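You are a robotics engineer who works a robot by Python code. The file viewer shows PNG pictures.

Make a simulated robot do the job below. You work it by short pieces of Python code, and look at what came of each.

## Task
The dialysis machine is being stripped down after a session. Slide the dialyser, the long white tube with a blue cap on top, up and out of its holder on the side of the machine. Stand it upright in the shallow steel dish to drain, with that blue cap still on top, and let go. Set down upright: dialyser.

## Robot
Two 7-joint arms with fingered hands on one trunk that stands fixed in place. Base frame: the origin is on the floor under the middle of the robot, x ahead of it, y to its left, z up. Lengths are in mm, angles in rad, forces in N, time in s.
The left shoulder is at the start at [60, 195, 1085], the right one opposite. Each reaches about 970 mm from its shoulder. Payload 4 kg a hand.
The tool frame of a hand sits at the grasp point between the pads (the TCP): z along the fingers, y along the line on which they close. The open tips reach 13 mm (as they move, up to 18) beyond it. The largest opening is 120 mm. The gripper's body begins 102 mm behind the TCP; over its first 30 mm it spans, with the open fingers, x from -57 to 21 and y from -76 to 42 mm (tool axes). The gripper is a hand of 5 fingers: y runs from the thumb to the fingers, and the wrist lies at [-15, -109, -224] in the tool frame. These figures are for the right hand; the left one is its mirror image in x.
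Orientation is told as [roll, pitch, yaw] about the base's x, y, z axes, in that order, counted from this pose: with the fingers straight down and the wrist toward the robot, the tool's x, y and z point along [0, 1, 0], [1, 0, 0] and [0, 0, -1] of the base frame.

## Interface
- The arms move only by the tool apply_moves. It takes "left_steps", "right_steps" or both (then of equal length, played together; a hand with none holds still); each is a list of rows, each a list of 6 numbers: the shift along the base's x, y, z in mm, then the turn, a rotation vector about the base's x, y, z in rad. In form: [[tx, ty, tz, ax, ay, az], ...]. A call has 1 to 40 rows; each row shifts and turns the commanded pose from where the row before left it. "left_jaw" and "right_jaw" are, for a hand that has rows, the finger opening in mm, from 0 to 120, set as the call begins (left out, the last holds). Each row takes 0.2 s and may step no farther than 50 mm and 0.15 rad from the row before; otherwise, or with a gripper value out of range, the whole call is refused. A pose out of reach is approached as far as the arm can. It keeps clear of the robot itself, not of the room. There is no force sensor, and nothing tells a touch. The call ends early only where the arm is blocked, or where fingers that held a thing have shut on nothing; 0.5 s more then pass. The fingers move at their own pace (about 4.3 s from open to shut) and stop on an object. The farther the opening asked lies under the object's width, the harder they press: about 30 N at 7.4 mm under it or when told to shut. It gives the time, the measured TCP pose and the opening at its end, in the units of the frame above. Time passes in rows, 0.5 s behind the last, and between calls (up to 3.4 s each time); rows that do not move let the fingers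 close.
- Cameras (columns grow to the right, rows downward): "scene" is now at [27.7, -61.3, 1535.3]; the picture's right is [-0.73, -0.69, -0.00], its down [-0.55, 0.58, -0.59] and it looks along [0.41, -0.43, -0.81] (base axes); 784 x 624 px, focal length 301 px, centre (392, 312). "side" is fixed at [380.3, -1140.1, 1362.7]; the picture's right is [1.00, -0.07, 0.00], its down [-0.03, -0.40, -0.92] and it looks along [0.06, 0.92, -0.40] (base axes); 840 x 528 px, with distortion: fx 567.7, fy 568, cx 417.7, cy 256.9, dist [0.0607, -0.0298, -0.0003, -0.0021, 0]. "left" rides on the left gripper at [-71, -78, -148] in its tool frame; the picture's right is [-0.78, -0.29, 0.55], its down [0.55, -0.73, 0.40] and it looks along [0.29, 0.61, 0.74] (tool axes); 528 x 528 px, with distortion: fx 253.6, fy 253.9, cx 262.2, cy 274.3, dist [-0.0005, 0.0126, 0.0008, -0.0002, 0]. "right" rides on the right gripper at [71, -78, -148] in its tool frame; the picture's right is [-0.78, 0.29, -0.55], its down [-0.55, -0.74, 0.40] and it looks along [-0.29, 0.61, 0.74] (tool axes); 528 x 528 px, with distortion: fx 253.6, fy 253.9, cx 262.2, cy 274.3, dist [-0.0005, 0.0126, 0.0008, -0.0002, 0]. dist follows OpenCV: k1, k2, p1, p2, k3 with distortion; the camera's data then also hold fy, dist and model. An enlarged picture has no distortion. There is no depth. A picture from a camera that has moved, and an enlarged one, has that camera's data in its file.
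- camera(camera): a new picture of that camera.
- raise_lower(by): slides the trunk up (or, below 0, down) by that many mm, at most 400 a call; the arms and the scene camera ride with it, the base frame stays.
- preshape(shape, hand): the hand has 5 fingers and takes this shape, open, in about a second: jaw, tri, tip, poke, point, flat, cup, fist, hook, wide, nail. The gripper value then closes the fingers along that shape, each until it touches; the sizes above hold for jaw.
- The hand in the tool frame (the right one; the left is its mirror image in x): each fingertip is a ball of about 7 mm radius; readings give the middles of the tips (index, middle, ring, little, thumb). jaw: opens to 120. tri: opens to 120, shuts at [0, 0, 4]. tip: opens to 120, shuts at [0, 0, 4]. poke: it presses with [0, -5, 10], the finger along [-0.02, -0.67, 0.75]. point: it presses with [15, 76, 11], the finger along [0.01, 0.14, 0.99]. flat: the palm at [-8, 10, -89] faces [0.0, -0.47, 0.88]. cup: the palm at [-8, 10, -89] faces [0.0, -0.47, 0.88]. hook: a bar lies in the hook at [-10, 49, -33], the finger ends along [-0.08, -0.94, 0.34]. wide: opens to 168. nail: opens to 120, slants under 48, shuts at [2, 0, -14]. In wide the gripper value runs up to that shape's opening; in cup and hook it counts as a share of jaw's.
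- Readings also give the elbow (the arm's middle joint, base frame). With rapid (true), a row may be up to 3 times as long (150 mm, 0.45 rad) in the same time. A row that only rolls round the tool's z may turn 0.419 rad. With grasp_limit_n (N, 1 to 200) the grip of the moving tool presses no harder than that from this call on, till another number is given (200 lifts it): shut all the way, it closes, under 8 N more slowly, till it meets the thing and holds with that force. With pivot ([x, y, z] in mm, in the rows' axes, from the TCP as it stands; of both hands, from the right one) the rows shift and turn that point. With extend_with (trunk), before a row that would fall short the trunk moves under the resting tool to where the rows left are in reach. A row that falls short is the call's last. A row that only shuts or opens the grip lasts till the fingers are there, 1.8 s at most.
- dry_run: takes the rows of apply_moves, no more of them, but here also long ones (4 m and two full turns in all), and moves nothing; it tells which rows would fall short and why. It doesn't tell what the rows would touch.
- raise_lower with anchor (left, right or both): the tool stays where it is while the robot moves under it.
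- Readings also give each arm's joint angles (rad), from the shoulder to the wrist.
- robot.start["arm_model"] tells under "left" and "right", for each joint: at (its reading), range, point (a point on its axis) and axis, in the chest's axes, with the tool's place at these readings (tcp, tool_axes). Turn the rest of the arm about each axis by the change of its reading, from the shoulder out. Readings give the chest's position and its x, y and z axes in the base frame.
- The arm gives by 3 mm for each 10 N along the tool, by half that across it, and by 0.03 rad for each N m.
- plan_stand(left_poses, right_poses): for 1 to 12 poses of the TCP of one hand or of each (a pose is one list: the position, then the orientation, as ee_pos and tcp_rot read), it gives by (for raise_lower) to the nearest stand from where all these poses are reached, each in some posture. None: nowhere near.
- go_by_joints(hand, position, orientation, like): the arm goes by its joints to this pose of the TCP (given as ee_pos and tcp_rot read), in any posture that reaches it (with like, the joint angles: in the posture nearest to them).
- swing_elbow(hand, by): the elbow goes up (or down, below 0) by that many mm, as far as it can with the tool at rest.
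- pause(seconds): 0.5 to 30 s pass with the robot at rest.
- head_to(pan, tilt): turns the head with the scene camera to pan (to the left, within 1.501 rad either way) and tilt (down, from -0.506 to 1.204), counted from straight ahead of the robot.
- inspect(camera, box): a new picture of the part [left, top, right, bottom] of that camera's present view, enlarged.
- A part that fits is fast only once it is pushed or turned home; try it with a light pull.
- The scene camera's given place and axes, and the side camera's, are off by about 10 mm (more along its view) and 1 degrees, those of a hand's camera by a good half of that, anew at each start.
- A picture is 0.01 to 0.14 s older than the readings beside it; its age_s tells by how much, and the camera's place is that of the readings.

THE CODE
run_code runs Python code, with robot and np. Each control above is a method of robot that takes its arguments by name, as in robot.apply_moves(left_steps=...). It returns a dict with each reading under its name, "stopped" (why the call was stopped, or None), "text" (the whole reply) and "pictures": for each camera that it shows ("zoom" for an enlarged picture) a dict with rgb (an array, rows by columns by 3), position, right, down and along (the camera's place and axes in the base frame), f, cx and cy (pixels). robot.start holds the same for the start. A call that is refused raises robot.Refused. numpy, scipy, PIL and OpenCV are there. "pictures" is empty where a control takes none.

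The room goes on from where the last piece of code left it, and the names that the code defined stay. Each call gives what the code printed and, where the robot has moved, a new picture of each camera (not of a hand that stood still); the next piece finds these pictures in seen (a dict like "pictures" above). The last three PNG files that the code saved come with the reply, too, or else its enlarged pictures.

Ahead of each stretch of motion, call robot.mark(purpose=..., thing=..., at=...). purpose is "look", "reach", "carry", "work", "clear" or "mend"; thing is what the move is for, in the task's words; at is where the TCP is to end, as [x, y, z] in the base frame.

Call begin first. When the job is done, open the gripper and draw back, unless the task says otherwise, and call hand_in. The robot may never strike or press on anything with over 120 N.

Request:
begin()

```text
The code runs in /workdir/runs/start0.
time_s: 0.0
left_ee_pos: [488.7, -20.0, 1246.8]
left_tcp_rot: [0.001, 0.0, 0.0]
left_opening: 119.5
left_shape: jaw
left_fingertips: [[-5.9, 66.9, 4.7], [11.2, 66.9, 5.0], [28.8, 68.3, -0.9], [42.7, 69.2, -18.8], [-0.5, -67.5, 2.4]]
left_joint angles: [-0.874, 0.145, 0.012, 1.792, -0.787, 1.131, 1.093]
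left_elbow: [112.1, 247.5, 1432.8]
right_ee_pos: [329.4, -492.9, 1202.0]
right_tcp_rot: [0.003, 0.0, -0.001]
right_opening: 119.7
right_shape: jaw
right_fingertips: [[5.7, 66.5, 4.8], [-10.6, 66.7, 5.2], [-28.1, 68.0, -0.2], [-43.6, 68.3, -18.0], [-0.3, -67.1, 2.7]]
right_joint angles: [0.223, -0.482, -0.188, 1.874, -0.105, 1.019, -0.52]
right_elbow: [-67.7, -285.6, 1402.1]
trunk travel left (down, up): [-507.0, 83.0]
chest position: [0.3, -1.3, 1085.3]
chest axes: [[1.0, 0.0, -0.0005], [0.0, 1.0, 0.0009], [0.0005, -0.0009, 1.0]]
head pan, tilt: [-0.812, 0.935]
at 0 s; pictures: scene, right, left, side
```

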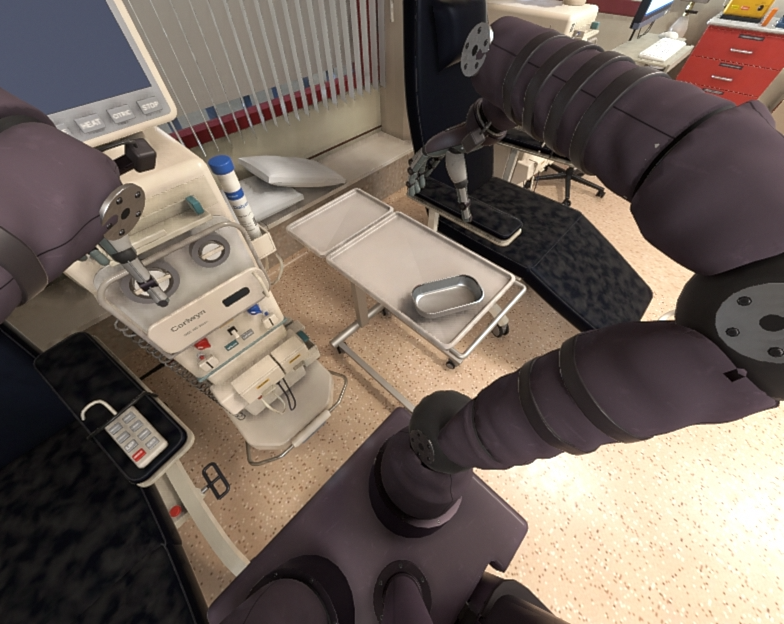

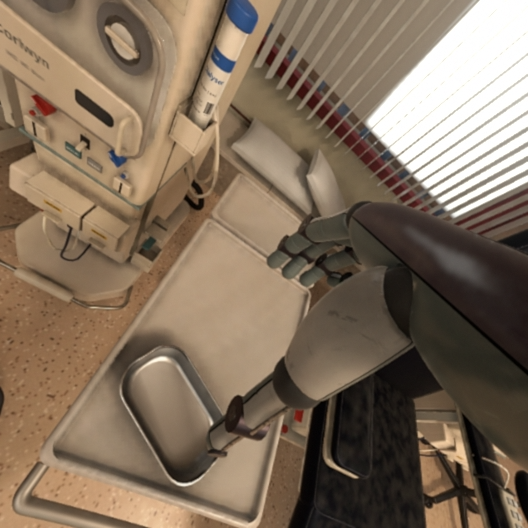

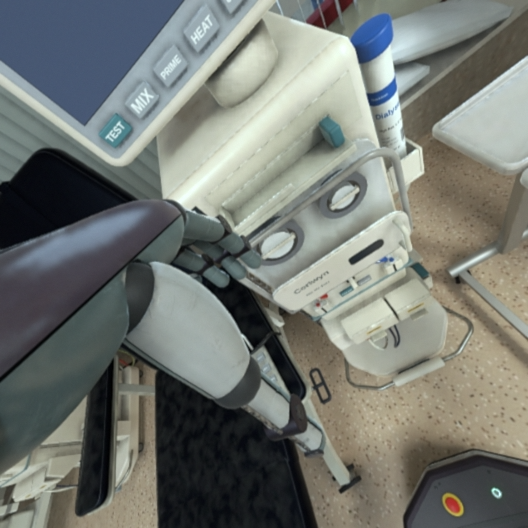

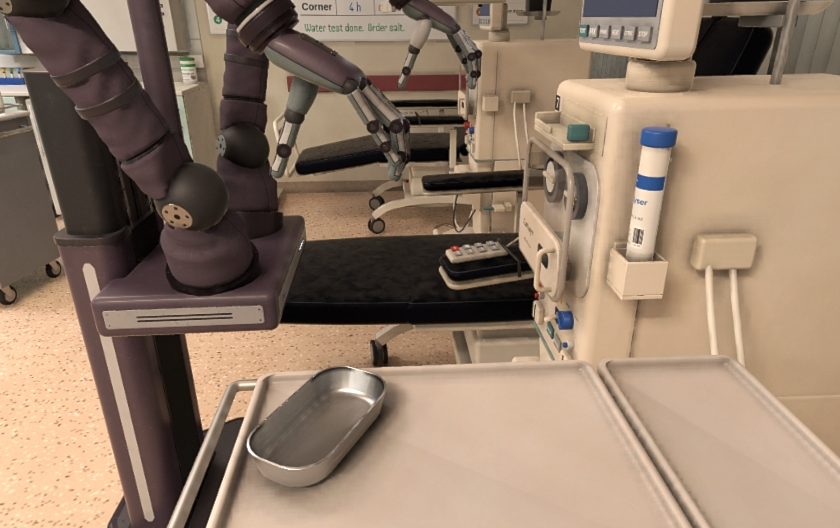

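```python
import cv2, json
from PIL import Image
print(robot.start.keys())
for k,v in robot.start['pictures'].items():
    print(k,{a:(b if a!='rgb' else b.shape) for a,b in v.items()})
print(robot.start['arm_model'])
Z={}
def zoom(cam,box,name):
    r=robot.inspect(camera=cam,box=box)
    p=r['pictures']['zoom']; Z[name]=p
    Image.fromarray(p['rgb']).save(name+'.png')
    print(name,{a:(b if a!='rgb' else b.shape) for a,b in p.items()})
    return p
zoom('side',[560,110,760,310],'s1')
zoom('right',[130,0,300,170],'r1')
zoom('scene',[180,140,310,270],'c1')
```

```text
dict_keys(['stopped', 'text', 'time_s', 'left_ee_pos', 'left_tcp_rot', 'left_opening', 'left_shape', 'left_fingertips', 'left_joint angles', 'left_elbow', 'right_ee_pos', 'right_tcp_rot', 'right_opening', 'right_shape', 'right_fingertips', 'right_joint angles', 'right_elbow', 'trunk travel left (down, up)', 'chest position', 'chest axes', 'head pan, tilt', 'pictures', 'arm_model'])
scene {'position': array([  27.7,  -61.3, 1535.3]), 'right': array([-7.255e-01, -6.882e-01, -2.000e-04]), 'down': array([-0.5543,  0.5845, -0.5926]), 'along': array([ 0.4079, -0.4298, -0.8055]), 'f': 301.4, 'cx': 392.0, 'cy': 312.0, 'age_s': 0.073, 'rgb': (624, 784, 3)}
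right {'position': array([ 249.1, -421.6, 1350.8]), 'right': array([ 0.2928, -0.7855,  0.5452]), 'down': array([-0.7346, -0.5498, -0.3976]), 'along': array([ 0.612 , -0.2841, -0.738 ]), 'f': 253.6, 'cx': 262.2, 'cy': 274.3, 'fy': 253.9, 'dist': array([-0.0005,  0.0126,  0.0008, -0.0002,  0.    ]), 'model': 'radial', 'age_s': 0.092, 'rgb': (528, 528, 3)}
left {'position': array([ 411.4,  -90.5, 1394.5]), 'right': array([-0.2916, -0.7841, -0.5478]), 'down': array([-0.7355,  0.5499, -0.3956]), 'along': array([ 0.6115,  0.2877, -0.737 ]), 'f': 253.6, 'cx': 262.2, 'cy': 274.3, 'fy': 253.9, 'dist': array([-0.0005,  0.0126,  0.0008, -0.0002,  0.    ]), 'model': 'radial', 'age_s': 0.094, 'rgb': (528, 528, 3)}
side {'position': array([  380.3, -1140.1,  1362.7]), 'right': array([ 0.9979, -0.065 ,  0.    ]), 'down': array([-0.0257, -0.3955, -0.9181]), 'along': array([ 0.0596,  0.9162, -0.3963]), 'f': 567.7, 'cx': 417.7, 'cy': 256.9, 'fy': 568.0, 'dist': array([ 0.0607, -0.0298, -0.0003, -0.0021,  0.    ]), 'model': 'radial', 'age_s': 0.096, 'rgb': (528, 840, 3)}
{'left': {'at': [-0.87493, 0.14486, 0.01222, 1.79245, -0.78732, 1.13132, 1.09188], 'range': [[-2.25147, 2.25147], [-1.46608, 2.05949], [-2.56563, 2.56563], [0.03491, 2.56563], [-2.86234, 2.86234], [-2.00713, 2.00713], [-3.00197, 3.00197]], 'point': [[59.5, 138.5, -155.9], [59.4, 195.6, 0.1], [69.1, 220.6, 102.4], [115.4, 249.8, 345.8], [190.7, 161.1, 372.5], [378.3, -2.1, 386.2], [420.5, -2.1, 330.3]], 'axis': [[-0.0005, 0.3437, 0.9391], [0.7676, 0.602, -0.22], [-0.0921, -0.236, -0.9674], [0.7753, 0.5926, -0.2184], [-0.5893, 0.8032, 0.0874], [0.7081, 0.4614, 0.5344], [-0.6027, 0.0007, 0.798]], 'slides': [False, False, False, False, False, False, False], 'tcp': [487.2, -17.3, 162.6], 'tool_axes': [[-0.0002, 1.0, -0.0011], [1.0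, 0.0002, 0.0011], [0.0011, -0.0011, -1.0]]}, 'right': {'at': [0.22358, -0.48119, -0.18832, 1.87379, -0.10437, 1.01892, -0.52063], 'range': [[-2.25147, 2.25147], [-1.46608, 2.05949], [-2.56563, 2.56563], [0.03491, 2.56563], [-2.86234, 2.86234], [-2.00713, 2.00713], [-3.00197, 3.00197]], 'point': [[59.5, -136.8, -155.7], [59.4, -193.7, 0.5], [11.7, -215.5, 92.2], [-69.3, -285.7, 317.5], [26.0, -346.8, 355.1], [218.0, -504.9, 342.1], [260.2, -505.0, 286.2]], 'axis': [[0.0005, 0.3421, -0.9397], [0.2216, 0.9163, 0.3337], [-0.4517, -0.2068, 0.8679], [0.3794, 0.8359, 0.3966], [0.9055, -0.4236, 0.0266], [0.3972, 0.8677, 0.2988], [0.6022, -0.0007, -0.7984]], 'slides': [False, False, False, False, False, False, False], 'tcp': [326.7, -490.1, 118.5], 'tool_axes': [[0.0, 1.0, -0.0009], [1.0, 0.0, 0.0005], [0.0005, -0.0008, -1.0]]}}
s1 {'position': array([  380.3, -1140.1,  1362.7]), 'right': array([ 0.9979, -0.065 ,  0.    ]), 'down': array([-0.0257, -0.3955, -0.9181]), 'along': array([ 0.0596,  0.9162, -0.3963]), 'f': 1501.7, 'cx': -213.7, 'cy': 385.8, 'age_s': 0.096, 'rgb': (526, 840, 3)}
r1 {'position': array([ 249.1, -421.6, 1350.8]), 'right': array([ 0.2928, -0.7855,  0.5452]), 'down': array([-0.7346, -0.5498, -0.3976]), 'along': array([ 0.612 , -0.2841, -0.738 ]), 'f': 789.1, 'cx': 410.3, 'cy': 846.3, 'age_s': 0.092, 'rgb': (528, 528, 3)}
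c1 {'position': array([  27.7,  -61.3, 1535.3]), 'right': array([-7.255e-01, -6.882e-01, -2.000e-04]), 'down': array([-0.5543,  0.5845, -0.5926]), 'along': array([ 0.4079, -0.4298, -0.8055]), 'f': 1446.7, 'cx': 1097.6, 'cy': 825.6, 'age_s': 0.073, 'rgb': (624, 784, 3)}
at 0 s; pictures: s1.png, r1.png, c1.png
```

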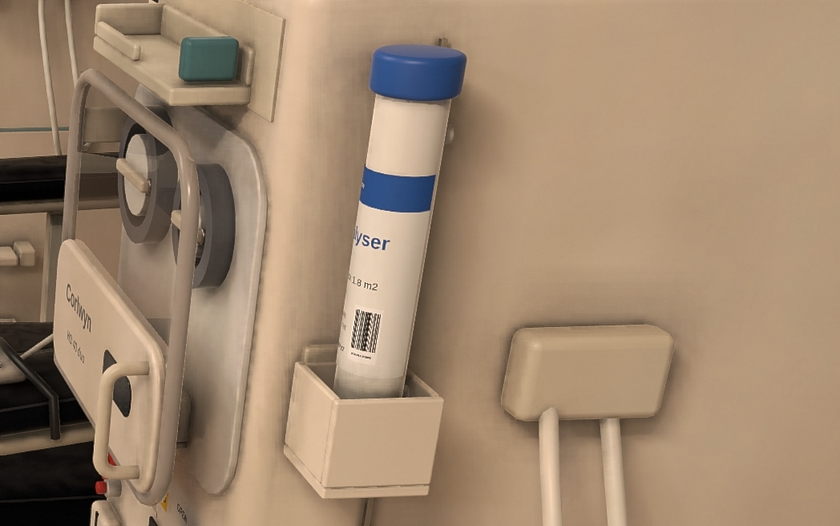

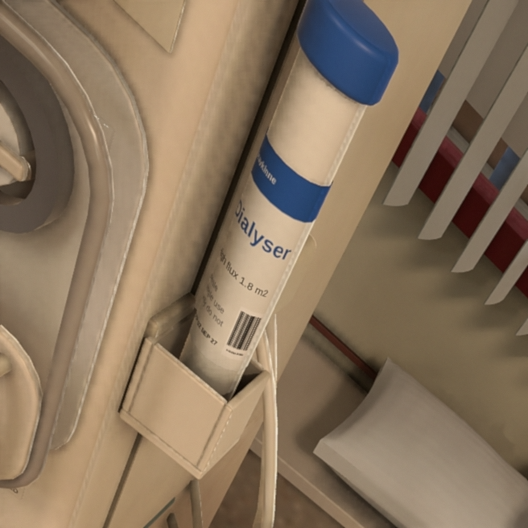

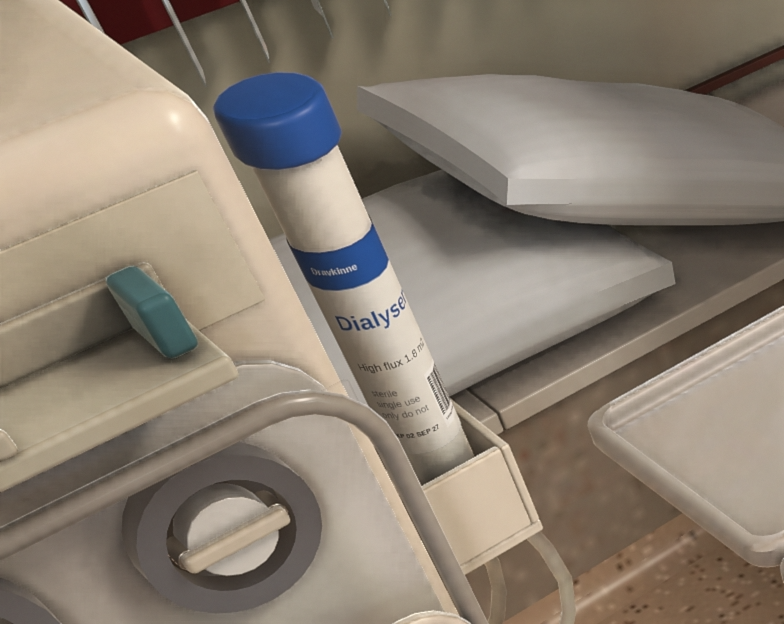

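```python
zoom('left',[290,0,500,210],'l1')
zoom('side',[230,350,410,500],'s2')
zoom('scene',[395,255,505,335],'c2')
```

```text
l1 {'position': array([ 411.4,  -90.5, 1394.5]), 'right': array([-0.2916, -0.7841, -0.5478]), 'down': array([-0.7355,  0.5499, -0.3956]), 'along': array([ 0.6115,  0.2877, -0.737 ]), 'f': 643.6, 'cx': -69.9, 'cy': 687.9, 'age_s': 0.094, 'rgb': (528, 528, 3)}
s2 {'position': array([  380.3, -1140.1,  1362.7]), 'right': array([ 0.9979, -0.065 ,  0.    ]), 'down': array([-0.0257, -0.3955, -0.9181]), 'along': array([ 0.0596,  0.9162, -0.3963]), 'f': 2011.4, 'cx': 762.5, 'cy': -327.1, 'age_s': 0.096, 'rgb': (526, 840, 3)}
c2 {'position': array([  27.7,  -61.3, 1535.3]), 'right': array([-7.255e-01, -6.882e-01, -2.000e-04]), 'down': array([-0.5543,  0.5845, -0.5926]), 'along': array([ 0.4079, -0.4298, -0.8055]), 'f': 2148.1, 'cx': -21.4, 'cy': 433.2, 'age_s': 0.073, 'rgb': (624, 784, 3)}
at 0 s; pictures: l1.png, s2.png, c2.png
```

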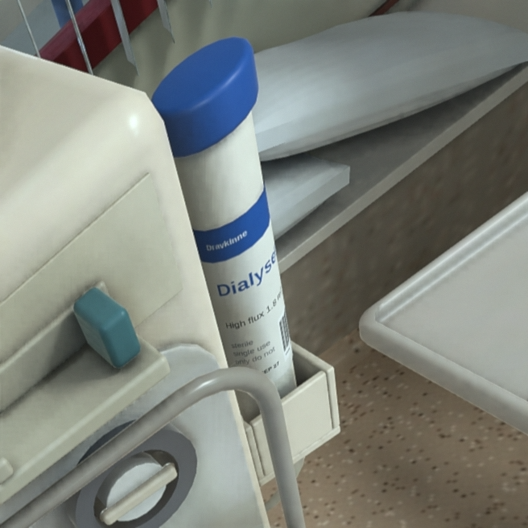

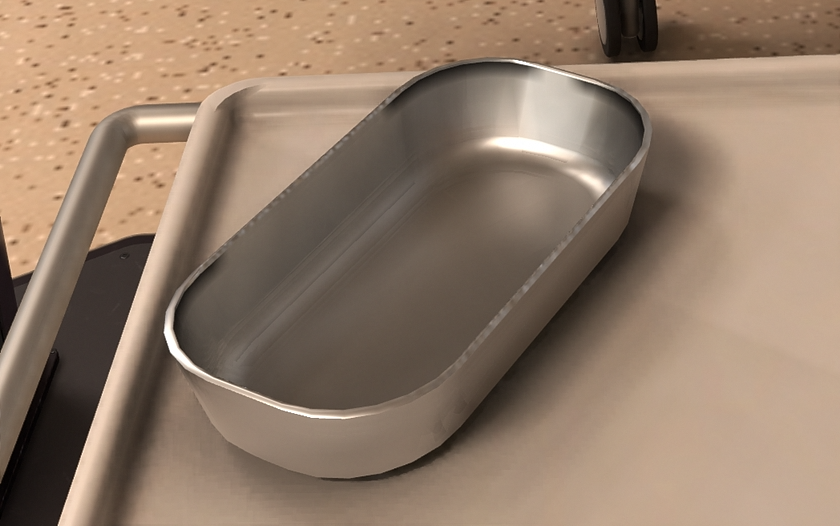

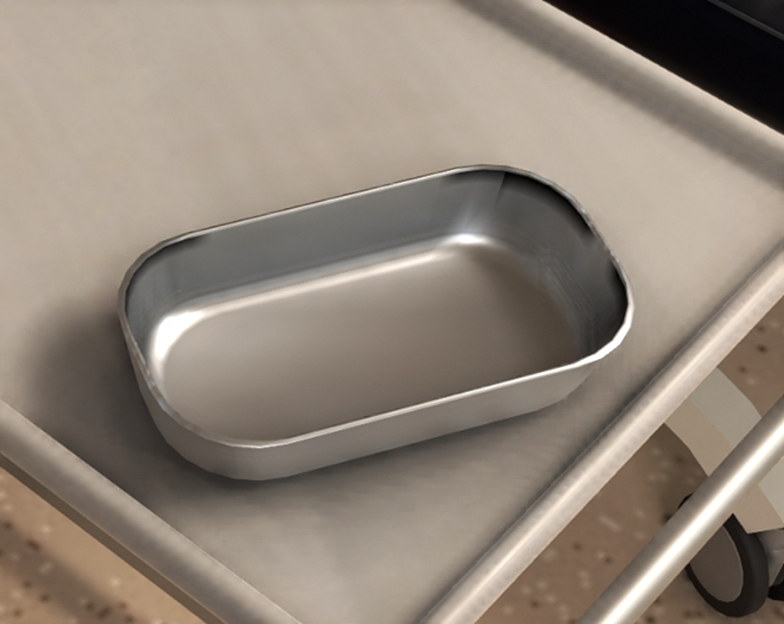

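```python
zoom('right',[90,330,260,500],'r2')
zoom('side',[440,0,840,380],'s3')
zoom('scene',[60,40,340,300],'c3')
```

```text
r2 {'position': array([ 249.1, -421.6, 1350.8]), 'right': array([ 0.2928, -0.7855,  0.5452]), 'down': array([-0.7346, -0.5498, -0.3976]), 'along': array([ 0.612 , -0.2841, -0.738 ]), 'f': 790.6, 'cx': 534.7, 'cy': -170.5, 'age_s': 0.092, 'rgb': (528, 528, 3)}
s3 {'position': array([  380.3, -1140.1,  1362.7]), 'right': array([ 0.9979, -0.065 ,  0.    ]), 'down': array([-0.0257, -0.3955, -0.9181]), 'along': array([ 0.0596,  0.9162, -0.3963]), 'f': 792.5, 'cx': 240.8, 'cy': 354.3, 'age_s': 0.096, 'rgb': (526, 840, 3)}
c3 {'position': array([  27.7,  -61.3, 1535.3]), 'right': array([-7.255e-01, -6.882e-01, -2.000e-04]), 'down': array([-0.5543,  0.5845, -0.5926]), 'along': array([ 0.4079, -0.4298, -0.8055]), 'f': 723.3, 'cx': 852.8, 'cy': 652.8, 'age_s': 0.073, 'rgb': (624, 784, 3)}
at 0 s; pictures: r2.png, s3.png, c3.png
```

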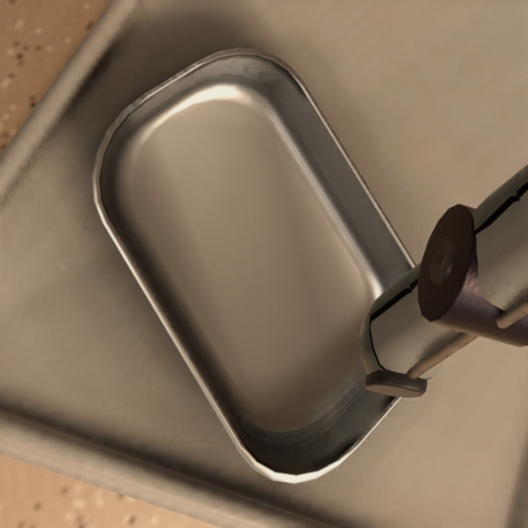

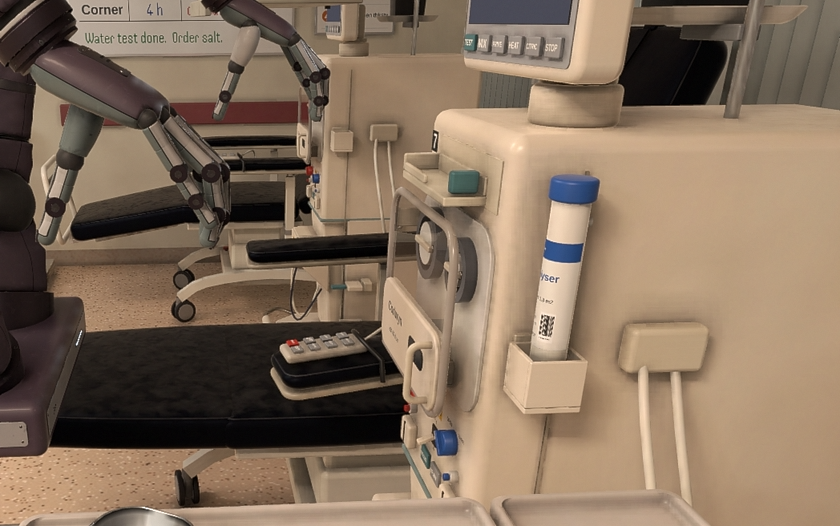

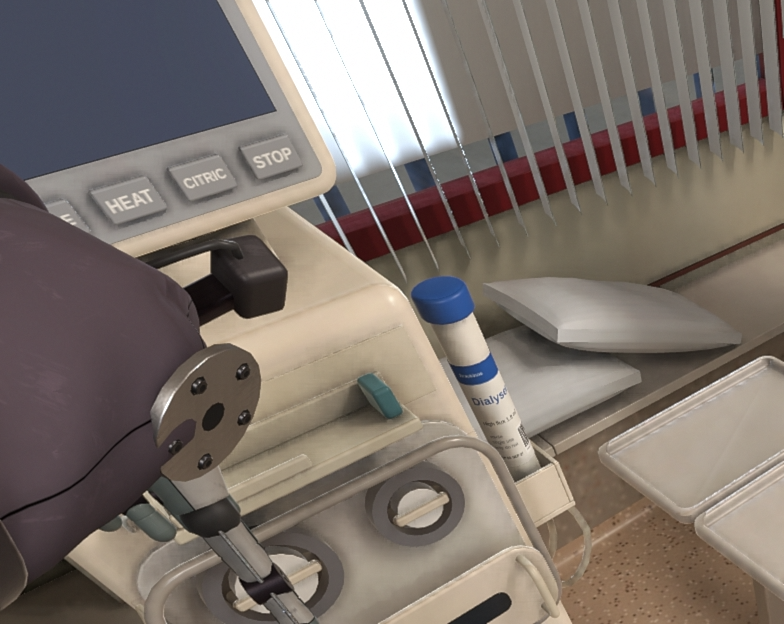

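```python
np.set_printoptions(precision=1,suppress=True,linewidth=160)
def ray(p,u,v):
    if p.get('dist') is not None:
        K=np.array([[p['f'],0,p['cx']],[0,p.get('fy',p['f']),p['cy']],[0,0,1]])
        x,y=cv2.undistortPoints(np.array([[[u,v]]],float),K,np.array(p['dist'])).ravel()
    else:
        x,y=(u-p['cx'])/p['f'],(v-p['cy'])/p['f']
    d=p['along']+x*p['right']+y*p['down']
    return np.array(p['position'],float),d/np.linalg.norm(d)
def proj(p,X):
    X=np.atleast_2d(X)-p['position']
    c=np.stack([X@p['right'],X@p['down'],X@p['along']],1)
    if p.get('dist') is not None:
        K=np.array([[p['f'],0,p['cx']],[0,p.get('fy',p['f']),p['cy']],[0,0,1]])
        return cv2.projectPoints(c,np.zeros(3),np.zeros(3),K,np.array(p['dist']))[0].reshape(-1,2)
    return np.stack([p['cx']+p['f']*c[:,0]/c[:,2],p['cy']+p['f']*c[:,1]/c[:,2]],1)
def tri(obs,ZZ=None):
    ZZ=ZZ or Z
    A=np.zeros((3,3));b=np.zeros(3);rs=[]
    for n,(u,v) in obs.items():
        o,d=ray(ZZ[n],u,v);M=np.eye(3)-np.outer(d,d);A+=M;b+=M@o;rs.append((o,M))
    X=np.linalg.solve(A,b)
    return X,np.array([np.linalg.norm(M@(X-o)) for o,M in rs])
def onz(p,u,v,z):
    o,d=ray(p,u,v);return o+d*(z-o[2])/d[2]
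PTS={'cap':{'s1':(419,54),'c1':(271,98),'l1':(203,76),'r1':(357,20)},
'h_mm_top':{'s1':(339,401),'r1':(226,403),'c1':(508,446),'l1':(333,366)},
'h_mm_bot':{'s1':(323,498),'r1':(198,478),'c1':(542,529),'l1':(340,431)},
'h_mp_top':{'s1':(295,363),'r1':(146,337)},
'h_mp_bot':{'s1':(284,452),'r1':(120,415)},
'h_pm_top':{'s1':(443,399),'r1':(270,373)},
}
for k,o in PTS.items(): print(k,*tri(o))
print('dish',*tri({'s2':(420,215),'c2':(378,300),'r2':(258,262)}))
```

```text
cap [ 803.1 -284.5 1194.1] [ 2.7 16.4  6.8 11.1]
h_mm_top [ 773.5 -313.7  986. ] [ 3.3 13.  19.6  6.1]
h_mm_bot [ 774.4 -314.9  918.3] [ 1.7 11.5 18.3  6.5]
h_mp_top [ 780.3 -241.8  986.6] [6.1 6.1]
h_mp_bot [ 781.7 -241.7  920. ] [5.3 5.3]
h_pm_top [ 847.3 -310.9  988.2] [5.1 5.1]
dish [ 289.9 -548.4  897.7] [5.8 9.1 4.5]
at 0 s; pictures: none, as the robot has not moved
```

```python
from scipy.spatial.transform import Rotation as Rot
R0=np.array([[0,1,0],[1,0,0],[0,0,-1]],float).T
def toolR(rpy): return Rot.from_euler('xyz',rpy).as_matrix()@R0
def tips(r,h): return np.array(r[h+'_ee_pos'])+np.array(r[h+'_fingertips'])@toolR(r[h+'_tcp_rot']).T
S=robot.start
def zoomq(cam,box,name):
    r=robot.inspect(camera=cam,box=box)
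    p=r['pictures']['zoom']; p['cam']=cam; Z[name]=p
    Image.fromarray(p['rgb']).save(name+'.png'); return p
def mark(p,X,name,rad=None,col=(0,255,0)):
    im=p['rgb'].copy()
    for x,q in zip(np.atleast_2d(X),proj(p,X)):
        rr=3 if rad is None else rad*p['f']/((x-p['position'])@p['along'])
        cv2.circle(im,(int(q[0]*16),int(q[1]*16)),int(rr*16),col,1,cv2.LINE_AA,4)
    Image.fromarray(im).save(name+'.png')
T=np.vstack([tips(S,'right'),tips(S,'left')])
mark(zoomq('side',[250,20,500,200],'s4'),T,'s4',7)
mark(zoomq('scene',[385,110,515,235],'c4'),T,'c4',7)
mark(zoomq('right',[170,200,440,470],'r4'),T[:5],'r4',7)
```

```text
at 0 s; pictures: s4.png, c4.png, r4.png
```

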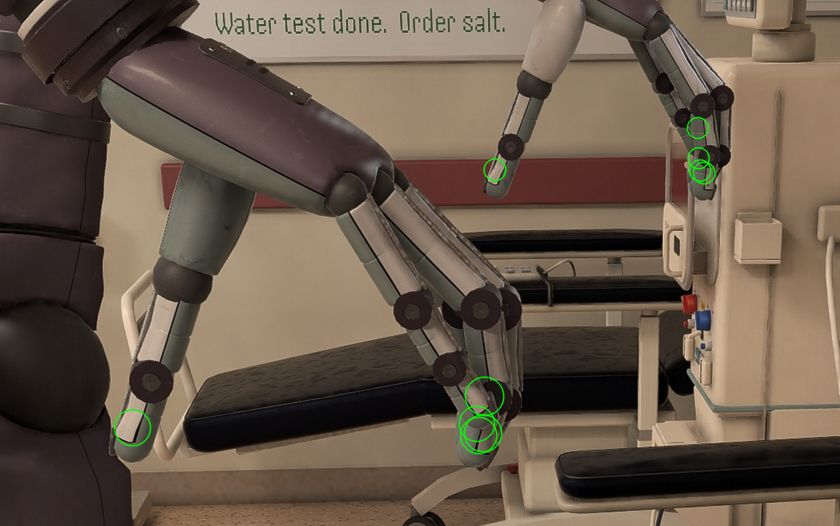

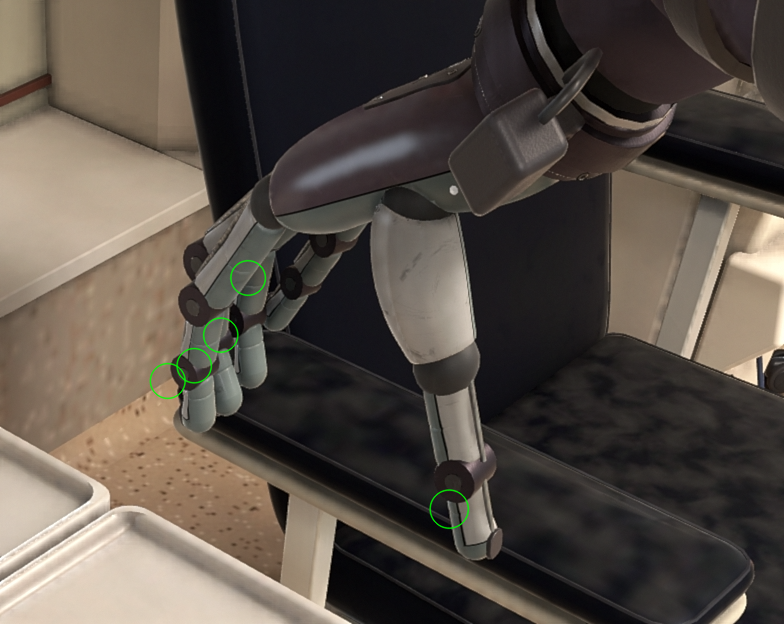

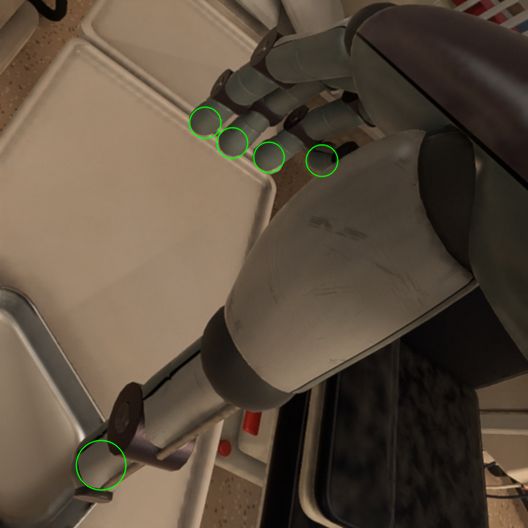

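```python
mark(zoomq('left',[140,200,400,460],'l4'),T[5:],'l4',7)
mark(zoomq('scene',[70,215,290,390],'c5'),T[5:],'c5',7)
zoomq('right',[0,0,200,200],'r5');
```

```text
at 0 s; pictures: l4.png, c5.png, r5.png
```

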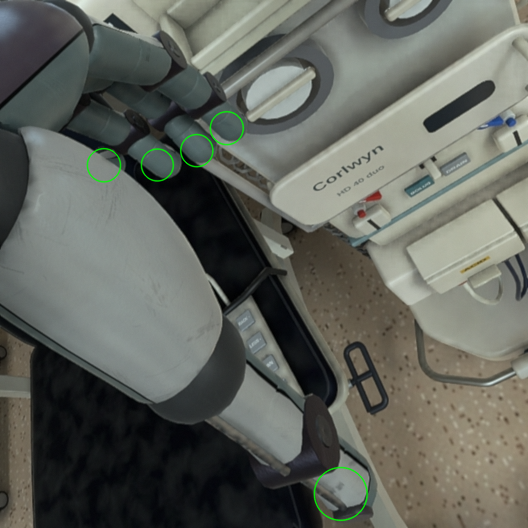

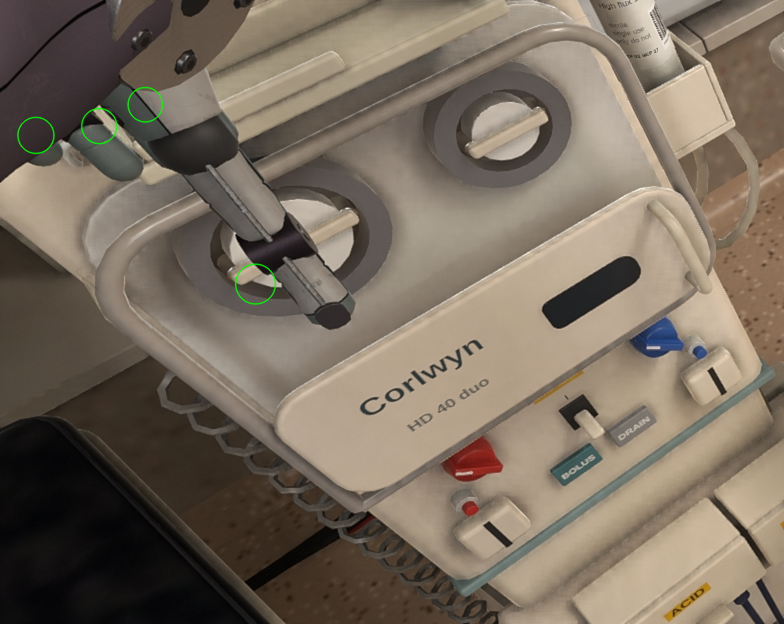

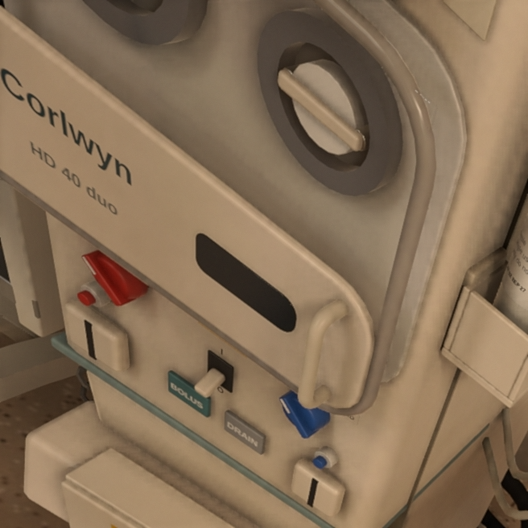

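```python
zoomq('left',[240,140,440,340],'l5')
zoomq('scene',[275,175,535,380],'c6')
zoomq('side',[420,180,660,380],'s5');
```

```text
at 0 s; pictures: l5.png, c6.png, s5.png
```

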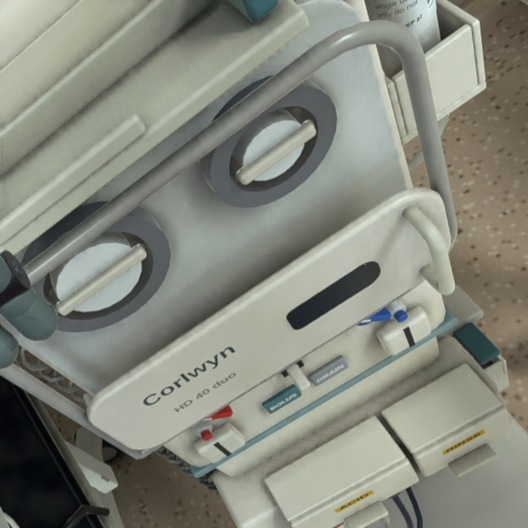

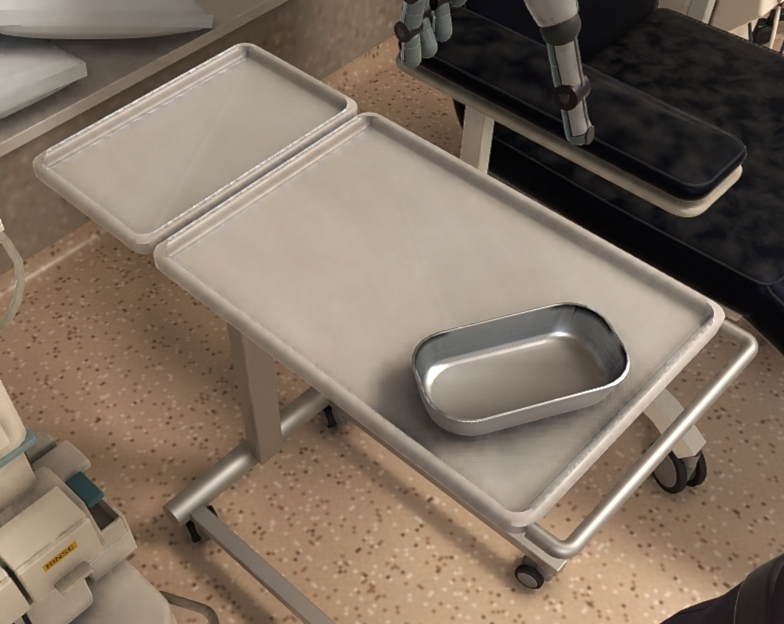

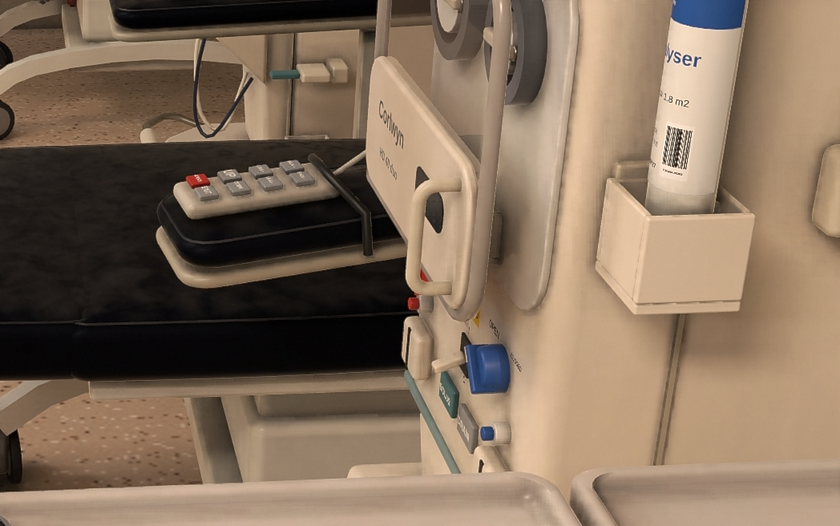

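```python
zoomq('right',[0,160,368,528],'r6')
zoomq('scene',[70,380,200,490],'c7')
zoomq('side',[560,0,720,100],'s6');
```

```text
at 0 s; pictures: r6.png, c7.png, s6.png
```

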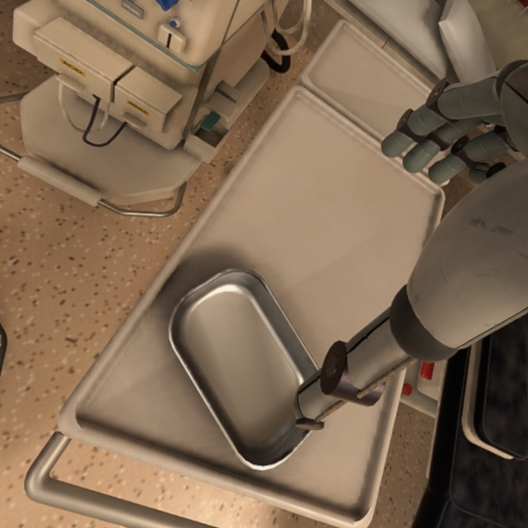

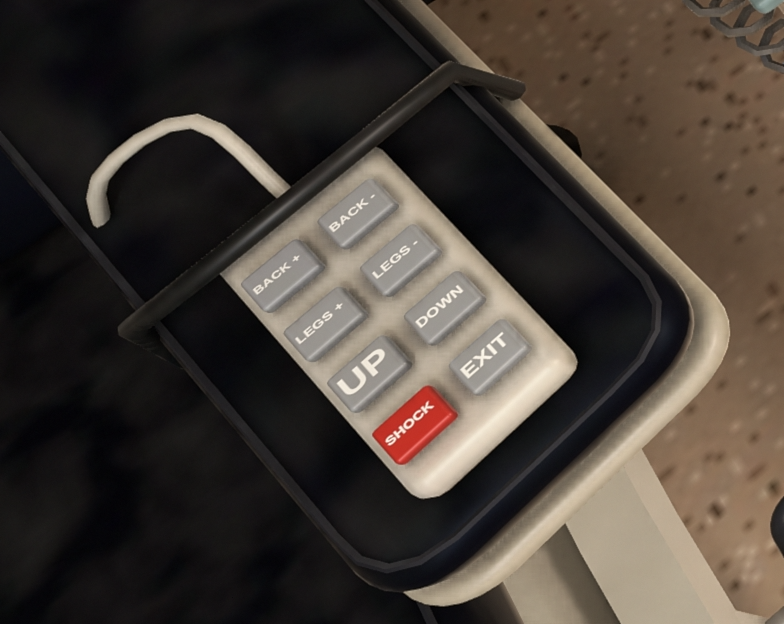

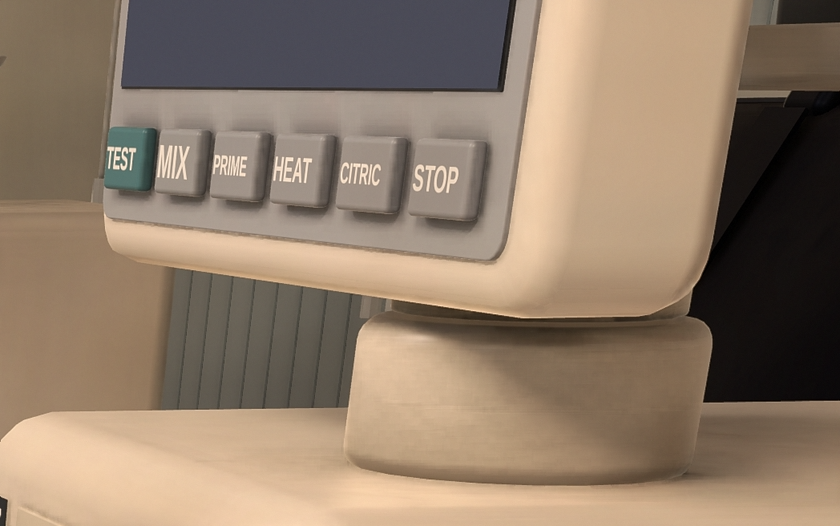

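```python
from scipy.optimize import least_squares
CAM={'s':'side','c':'scene','r':'right','l':'left'}
for k in Z: Z[k]['cam']=CAM[k[0]]
for k,n in CAM.items():
    Z[k+'0']=dict(S['pictures'][n]); Z[k+'0']['cam']=n
PTS.update({
'stop':{'s6':(435,179),'c3':(272,157)},
'citric':{'s6':(360,174),'c3':(205,178)},
'heat':{'s6':(292,170),'c3':(129,201),'l0':(202,27)},
'test':{'s6':(121,159),'l0':(115,132)},
'mix':{'s6':(172,162),'l0':(141,100)},
'shock':{'s5':(197,179),'c7':(409,424)},
'backm':{'s5':(302,176),'c7':(352,213)},
'bolus':{'c5':(578,467),'r5':(187,396),'l5':(283,402),'s5':(446,396)},
'drain':{'c5':(634,428),'r5':(243,435),'l5':(330,372),'s5':(464,428)},
'redb':{'c5':(471,509),'r5':(85,298),'l5':(206,436),'s5':(410,303)},
'blueb':{'c5':(700,353),'r5':(319,462),'l5':(401,317),'s5':(484,434)},
'win':{'c5':(591,292),'r5':(246,282),'l5':(334,296),'s5':(429,199)},
'acid':{'c5':(688,601),'l5':(354,501),'r6':(73,67)},
'rinse':{'c6':(60,557),'l5':(464,441),'r6':(140,108)},
'trayA':{'c6':(159,254),'r6':(298,87),'s5':(538,478)},
'trayB':{'c6':(517,521),'r6':(63,421),'s2':(222,91)},
'trayC':{'c6':(719,313),'r6':(366,522)},
'handle':{'c6':(565,551),'r6':(36,489),'s2':(116,127)},
'plate':{'c1':(263,300),'l1':(182,298),'r1':(171,53),'s1':(273,122)},
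'pillow':{'c1':(672,260),'l1':(349,166)},
})
TR,TL=tips(S,'right'),tips(S,'left')
KN=[('s4',TR[4],(134,444)),('s4',TL[4],(497,187)),('s4',TL[0],(703,189)),('s4',TR[1],(478,448)),
('c4',TR[0],(199,416)),('c4',TR[1],(226,399)),('c4',TR[2],(251,372)),('c4',TR[4],(474,541)),
('r4',TR[0],(205,122)),('r4',TR[1],(232,143)),('r4',TR[2],(270,157)),('r4',TR[4],(99,466)),
('l4',TL[0],(229,125)),('l4',TL[1],(199,149)),('l4',TL[2],(164,163)),('l4',TL[4],(345,484)),
('c5',TL[4],(327,304)),('c5',TL[0],(175,148)),('c5',TL[1],(124,163))]
KN=[k for k in KN if not (k[0]=='c5' and k[2]==(175,148))]
names=['side','scene','right','left']
def corr(p,c):
    B=np.stack([p['right'],p['down'],p['along']],1)
    B2=B@Rot.from_rotvec(c[3:6]).as_matrix()
    q=dict(p);q['position']=p['position']+B@c[:3];q['right'],q['down'],q['along']=B2.T
    return q
F0={'side':567.7,'scene':301.4,'right':253.6,'left':253.6}
def solve(verbose=True):
    keys=list(PTS)
    x0=np.concatenate([np.zeros(24)]+[tri(PTS[k])[0] for k in keys])
    def res(x,lab=None):
        C={n:x[6*i:6*i+6] for i,n in enumerate(names)}
        ZZ={k:corr(p,C[p['cam']]) for k,p in Z.items()}
        out=[]
        for n in names:
            s=1 if n in('side','scene') else .55
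            out+=list(C[n]/(s*np.array([7,7,12,.012,.012,.012])))
        for i,k in enumerate(keys):
            X=x[24+3*i:27+3*i]
            for n,uv in PTS[k].items():
                sg=max(1.,0.4*Z[n]['f']/F0[Z[n]['cam']])*(3 if k.startswith(('tray','handle','cap')) else 1)
                e=(proj(ZZ[n],X)[0]-uv)
                out+=list(e/sg)
                if lab is not None: lab.append((k,n,e))
        for n,X,uv in KN:
            sg=1.2*Z[n]['f']/np.linalg.norm(X-Z[n]['position'])+1
            e=proj(ZZ[n],X)[0]-uv
            out+=list(e/sg)
            if lab is not None: lab.append(('tip',n,e))
        return np.array(out)
    r=least_squares(res,x0,loss='soft_l1',x_scale='jac')
    lab=[];res(r.x,lab)
    C={n:r.x[6*i:6*i+6] for i,n in enumerate(names)}
    P={k:r.x[24+3*i:27+3*i] for i,k in enumerate(keys)}
    sd=np.sqrt(np.diag(np.linalg.inv(r.jac.T@r.jac)))
    if verbose:
        for n in names: print(n,C[n][:3],np.degrees(C[n][3:]).round(2).tolist())
        for i,k in enumerate(keys): print(k,P[k],sd[24+3*i:27+3*i],[(n,round(float(np.linalg.norm(e)),1)) for kk,n,e in lab if kk==k])
        print([(n,e.round(1).tolist()) for kk,n,e in lab if kk=='tip'])
    return C,P
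C,P=solve()
ZC={k:corr(p,C[p['cam']]) for k,p in Z.items()}
```

```text
side [ 2.5  0.4 -4.4] [0.5, -0.19, -0.01]
scene [ -7.4  -7.2 -12.5] [0.19, -0.64, 0.17]
right [-0.2  0.2  2. ] [-0.13, -0.02, -0.27]
left [-1.9  2.1 -1.6] [0.37, 0.15, -0.15]
cap [ 807.9 -280.5 1200.1] [2.5 1.6 2. ] [('s1', 1.3), ('c1', 2.5), ('l1', 0.9), ('r1', 1.5)]
h_mm_top [ 777.3 -311.1  992.7] [2.3 1.6 2.1] [('s1', 0.9), ('r1', 6.4), ('c1', 3.8), ('l1', 0.6)]
h_mm_bot [ 777.2 -311.5  925.4] [2.4 1.6 2.4] [('s1', 0.2), ('r1', 0.4), ('c1', 0.5), ('l1', 0.6)]
h_mp_top [ 776.1 -243.7  991.4] [2.3 1.8 2.3] [('s1', 0.7), ('r1', 1.0)]
h_mp_bot [ 776.8 -244.1  925.9] [2.4 1.8 2.5] [('s1', 0.0), ('r1', 0.0)]
h_pm_top [ 844.  -311.7  992.2] [2.6 1.8 2.4] [('s1', 0.3), ('r1', 0.5)]
stop [ 793.6 -204.4 1335.3] [2.1 1.4 1.6] [('s6', 0.6), ('c3', 0.3)]
citric [ 790.7 -155.5 1335.2] [2.1 1.4 1.6] [('s6', 0.1), ('c3', 0.1)]
heat [ 788.5 -105.1 1335.3] [2.1 1.4 1.6] [('s6', 1.0), ('c3', 0.4), ('l0', 1.0)]
test [ 781.3   45.6 1334.7] [2.5 2.3 1.6] [('s6', 0.3), ('l0', 0.2)]
mix [ 783.2   -4.8 1335.2] [2.3 2.1 1.6] [('s6', 0.8), ('l0', 0.4)]
shock [566.7 249.  798.4] [2.6 3.4 3.4] [('s5', 0.0), ('c7', 0.1)]
backm [669.8 232.  805.3] [2.9 3.6 3.5] [('s5', 0.7), ('c7', 1.3)]
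bolus [747.  -46.5 711.9] [3.  2.5 3.5] [('c5', 0.7), ('r5', 0.5), ('l5', 0.6), ('s5', 0.6)]
drain [ 746.1 -103.5  714.4] [2.9 2.3 3.4] [('c5', 0.3), ('r5', 1.5), ('l5', 0.5), ('s5', 0.6)]
redb [733.4  34.3 760.9] [2.9 2.7 3.3] [('c5', 0.4), ('r5', 0.5), ('l5', 1.1), ('s5', 0.6)]
blueb [ 734.6 -184.7  760. ] [2.8 2.  3.1] [('c5', 0.7), ('r5', 0.3), ('l5', 0.5), ('s5', 1.0)]
win [ 690.6 -132.1  932.8] [2.1 1.6 2.2] [('c5', 0.8), ('r5', 1.2), ('l5', 1.4), ('s5', 0.5)]
acid [673.7 -43.4 537.6] [3.8 2.9 5.9] [('c5', 0.1), ('l5', 0.2), ('r6', 0.2)]
rinse [ 676.7 -182.4  531.8] [4.1 2.5 6.8] [('c6', 1.1), ('l5', 0.6), ('r6', 0.6)]
trayA [ 681.2 -423.7  878.9] [2.9 3.1 3.4] [('c6', 1.8), ('r6', 0.7), ('s5', 0.6)]
trayB [ 201.6 -424.9  877.1] [2.  2.3 3. ] [('c6', 2.9), ('r6', 1.3), ('s2', 3.1)]
trayC [ 205.  -760.1  871.4] [ 2.8 11.  12.6] [('c6', 0.6), ('r6', 0.5)]
handle [ 158.  -436.2  868.7] [2.  2.2 2.9] [('c6', 2.4), ('r6', 2.1), ('s2', 0.6)]
plate [ 750.4 -219.3 1146.1] [1.8 1.3 1.7] [('c1', 1.7), ('l1', 9.6), ('r1', 1.8), ('s1', 1.8)]
pillow [1685.7 -933.5  439.2] [49.9 30.2 35.9] [('c1', 0.5), ('l1', 0.2)]
[('s4', [0.7, -0.7]), ('s4', [-0.6, -0.0]), ('s4', [1.4, 0.9]), ('s4', [-0.2, 2.6]), ('c4', [0.1, -0.1]), ('c4', [-1.3, 1.3]), ('c4', [-0.4, -1.9]), ('c4', [3.0, 1.1]), ('r4', [0.8, -1.4]), ('r4', [1.0, -1.8]), ('r4', [-0.1, -1.3]), ('r4', [0.1, 0.4]), ('l4', [0.7, 1.1]), ('l4', [0.8, -0.6]), ('l4', [-3.5, -0.3]), ('l4', [-0.5, 2.4]), ('c5', [-3.7, 7.7]), ('c5', [44.7, -5.1])]
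at 0 s; pictures: none, as the robot has not moved
```

```python
def linedist(p,uv,a,d):
    o,r=ray(p,*uv);n=np.cross(r,d);n/=np.linalg.norm(n);return abs((a-o)@n)
edges={'s1':[(375,100),(365,167),(334,385),(450,103),(437,177),(404,390)],
'r1':[(300,55),(266,137),(183,352),(364,108),(331,187),(240,382)],
'c1':[(257,170),(288,241),(341,152),(373,224),(472,452)],
'l1':[(252,115),(265,190),(296,380)]}
def f(x):
    d=np.array([x[2],x[3],1.]);d/=np.linalg.norm(d)
    return [linedist(ZC[n],uv,np.array([x[0],x[1],1100]),d)-x[4] for n in edges for uv in edges[n]]
r=least_squares(f,[808,-280,0,0,24]);print(r.x.round(3).tolist(),r.fun)
rim={'s2':[(168,330),(185,283),(300,182),(400,88),(450,65),(510,60),(600,80),(640,105),(649,135),(630,172),(540,268),(450,372),(400,402),(330,414),(270,403),(195,370)],
'c2':[(121,300),(135,263),(180,238),(320,202),(470,166),(530,174),(580,210),(620,265),(632,310),(603,353),(430,402),(270,445),(220,442),(170,412),(135,355)],
'r2':[(96,190),(103,140),(135,100),(200,62),(250,51),(292,72),(350,160),(410,260),(370,430),(320,473),(285,479),(250,462),(170,332),(115,240)]}
def sdf(X,x):
    c,s=np.cos(x[3]),np.sin(x[3]);d=X[:2]-x[:2];q=np.abs([c*d[0]+s*d[1],-s*d[0]+c*d[1]])-[x[4]-x[6],x[5]-x[6]]
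    return np.linalg.norm(np.maximum(q,0))+min(max(q),0)-x[6]
r2=least_squares(lambda x:[sdf(onz(ZC[n],*uv,x[2]),x) for n in rim for uv in rim[n]],[290,-545,900,1.1,100,55,40]);print(r2.x.round(2).tolist(),r2.fun)
dish=r2.x
# bottom outline of the dish, for several assumed heights
bot={'s2':[(232,445),(280,468),(340,478),(400,468),(440,445),(530,345),(620,237)],'c2':[(165,445),(200,467),(250,479),(400,445),(540,410),(565,398)]}
for z in (855,860,865,870,875):
    print(z,np.array([sdf(onz(ZC[n],*uv,z),dish) for n in bot for uv in bot[n]]))
def ony(p,u,v,y):
    o,d=ray(p,u,v);return o+d*(y-o[1])/d[1]
print('holder floor seam',ony(ZC['s1'],325,488,-311.5),ony(ZC['s1'],429,484,-311.5),ony(ZC['s1'],323,498,-311.5))
print('back plate',tri({'s1':(304,348),'r1':(152,318)},ZC))
print('monitor corner',ony(ZC['s6'],520,316,-240),ony(ZC['s6'],680,305,-235))
zoomq('side',[600,225,690,315],'s7');zoomq('side',[625,115,705,185],'s8');zoomq('right',[160,90,240,170],'r7');
```

```text
[809.683, -280.394, -0.011, -0.001, 20.478] [ 0.3  0.6  0.7  0.2 -0.4  0.3 -0.8  0.2  0.1 -0.7  1.1  1.  -1.2  0.6  0.4  0.5 -0.1 -1.4 -0.9 -0.5]
[298.66, -548.3, 905.32, 1.06, 98.67, 53.5, 39.74] [ 1.4  0.8 -0.9  0.7 -0.5 -1.3  0.3 -0.3 -0.7  0.3 -1.6 -0.9 -0.4  0.2  1.5  1.  -0.1  1.2  0.2  1.1  1.4  0.3 -1.6 -0.2 -0.4 -0.8 -1.2 -0.2  0.3 -0.6  0.3
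 -0.1  0.9  1.  -0.1 -0.1 -0.5  0.4 -0.3 -1.  -0.6 -0.1  0.2  0.4  0.5]
855 [-13.5 -17.2 -22.3 -24.1 -18.7 -16.9 -13.2 -11.4 -19.3 -20.3 -17.9 -16.6 -13.6]
860 [-12.1 -13.3 -18.1 -19.4 -15.5 -13.6 -12.6  -9.9 -16.5 -16.9 -14.7 -13.8 -12.5]
865 [ -9.7  -9.4 -13.6 -14.6 -12.2 -10.4 -10.5  -8.3 -13.4 -13.5 -11.6 -10.7 -10.9]
870 [ -6.6  -5.5  -8.9  -9.6  -8.8  -7.2  -7.5  -6.6 -10.2 -10.   -8.4  -7.5  -8.8]
875 [-2.9 -1.6 -4.  -4.5 -5.  -4.  -4.3 -4.6 -7.  -6.5 -5.3 -4.4 -6.3]
holder floor seam [ 777.3 -311.5  932.5] [ 845.2 -311.5  933.2] [ 777.  -311.5  925.4]
back plate (array([ 781.9, -241.4, 1001.5]), array([0.9, 0.9]))
monitor corner [ 809.2 -240.  1298.8] [ 859.5 -235.  1301.2]
at 0 s; pictures: s7.png, s8.png, r7.png
```

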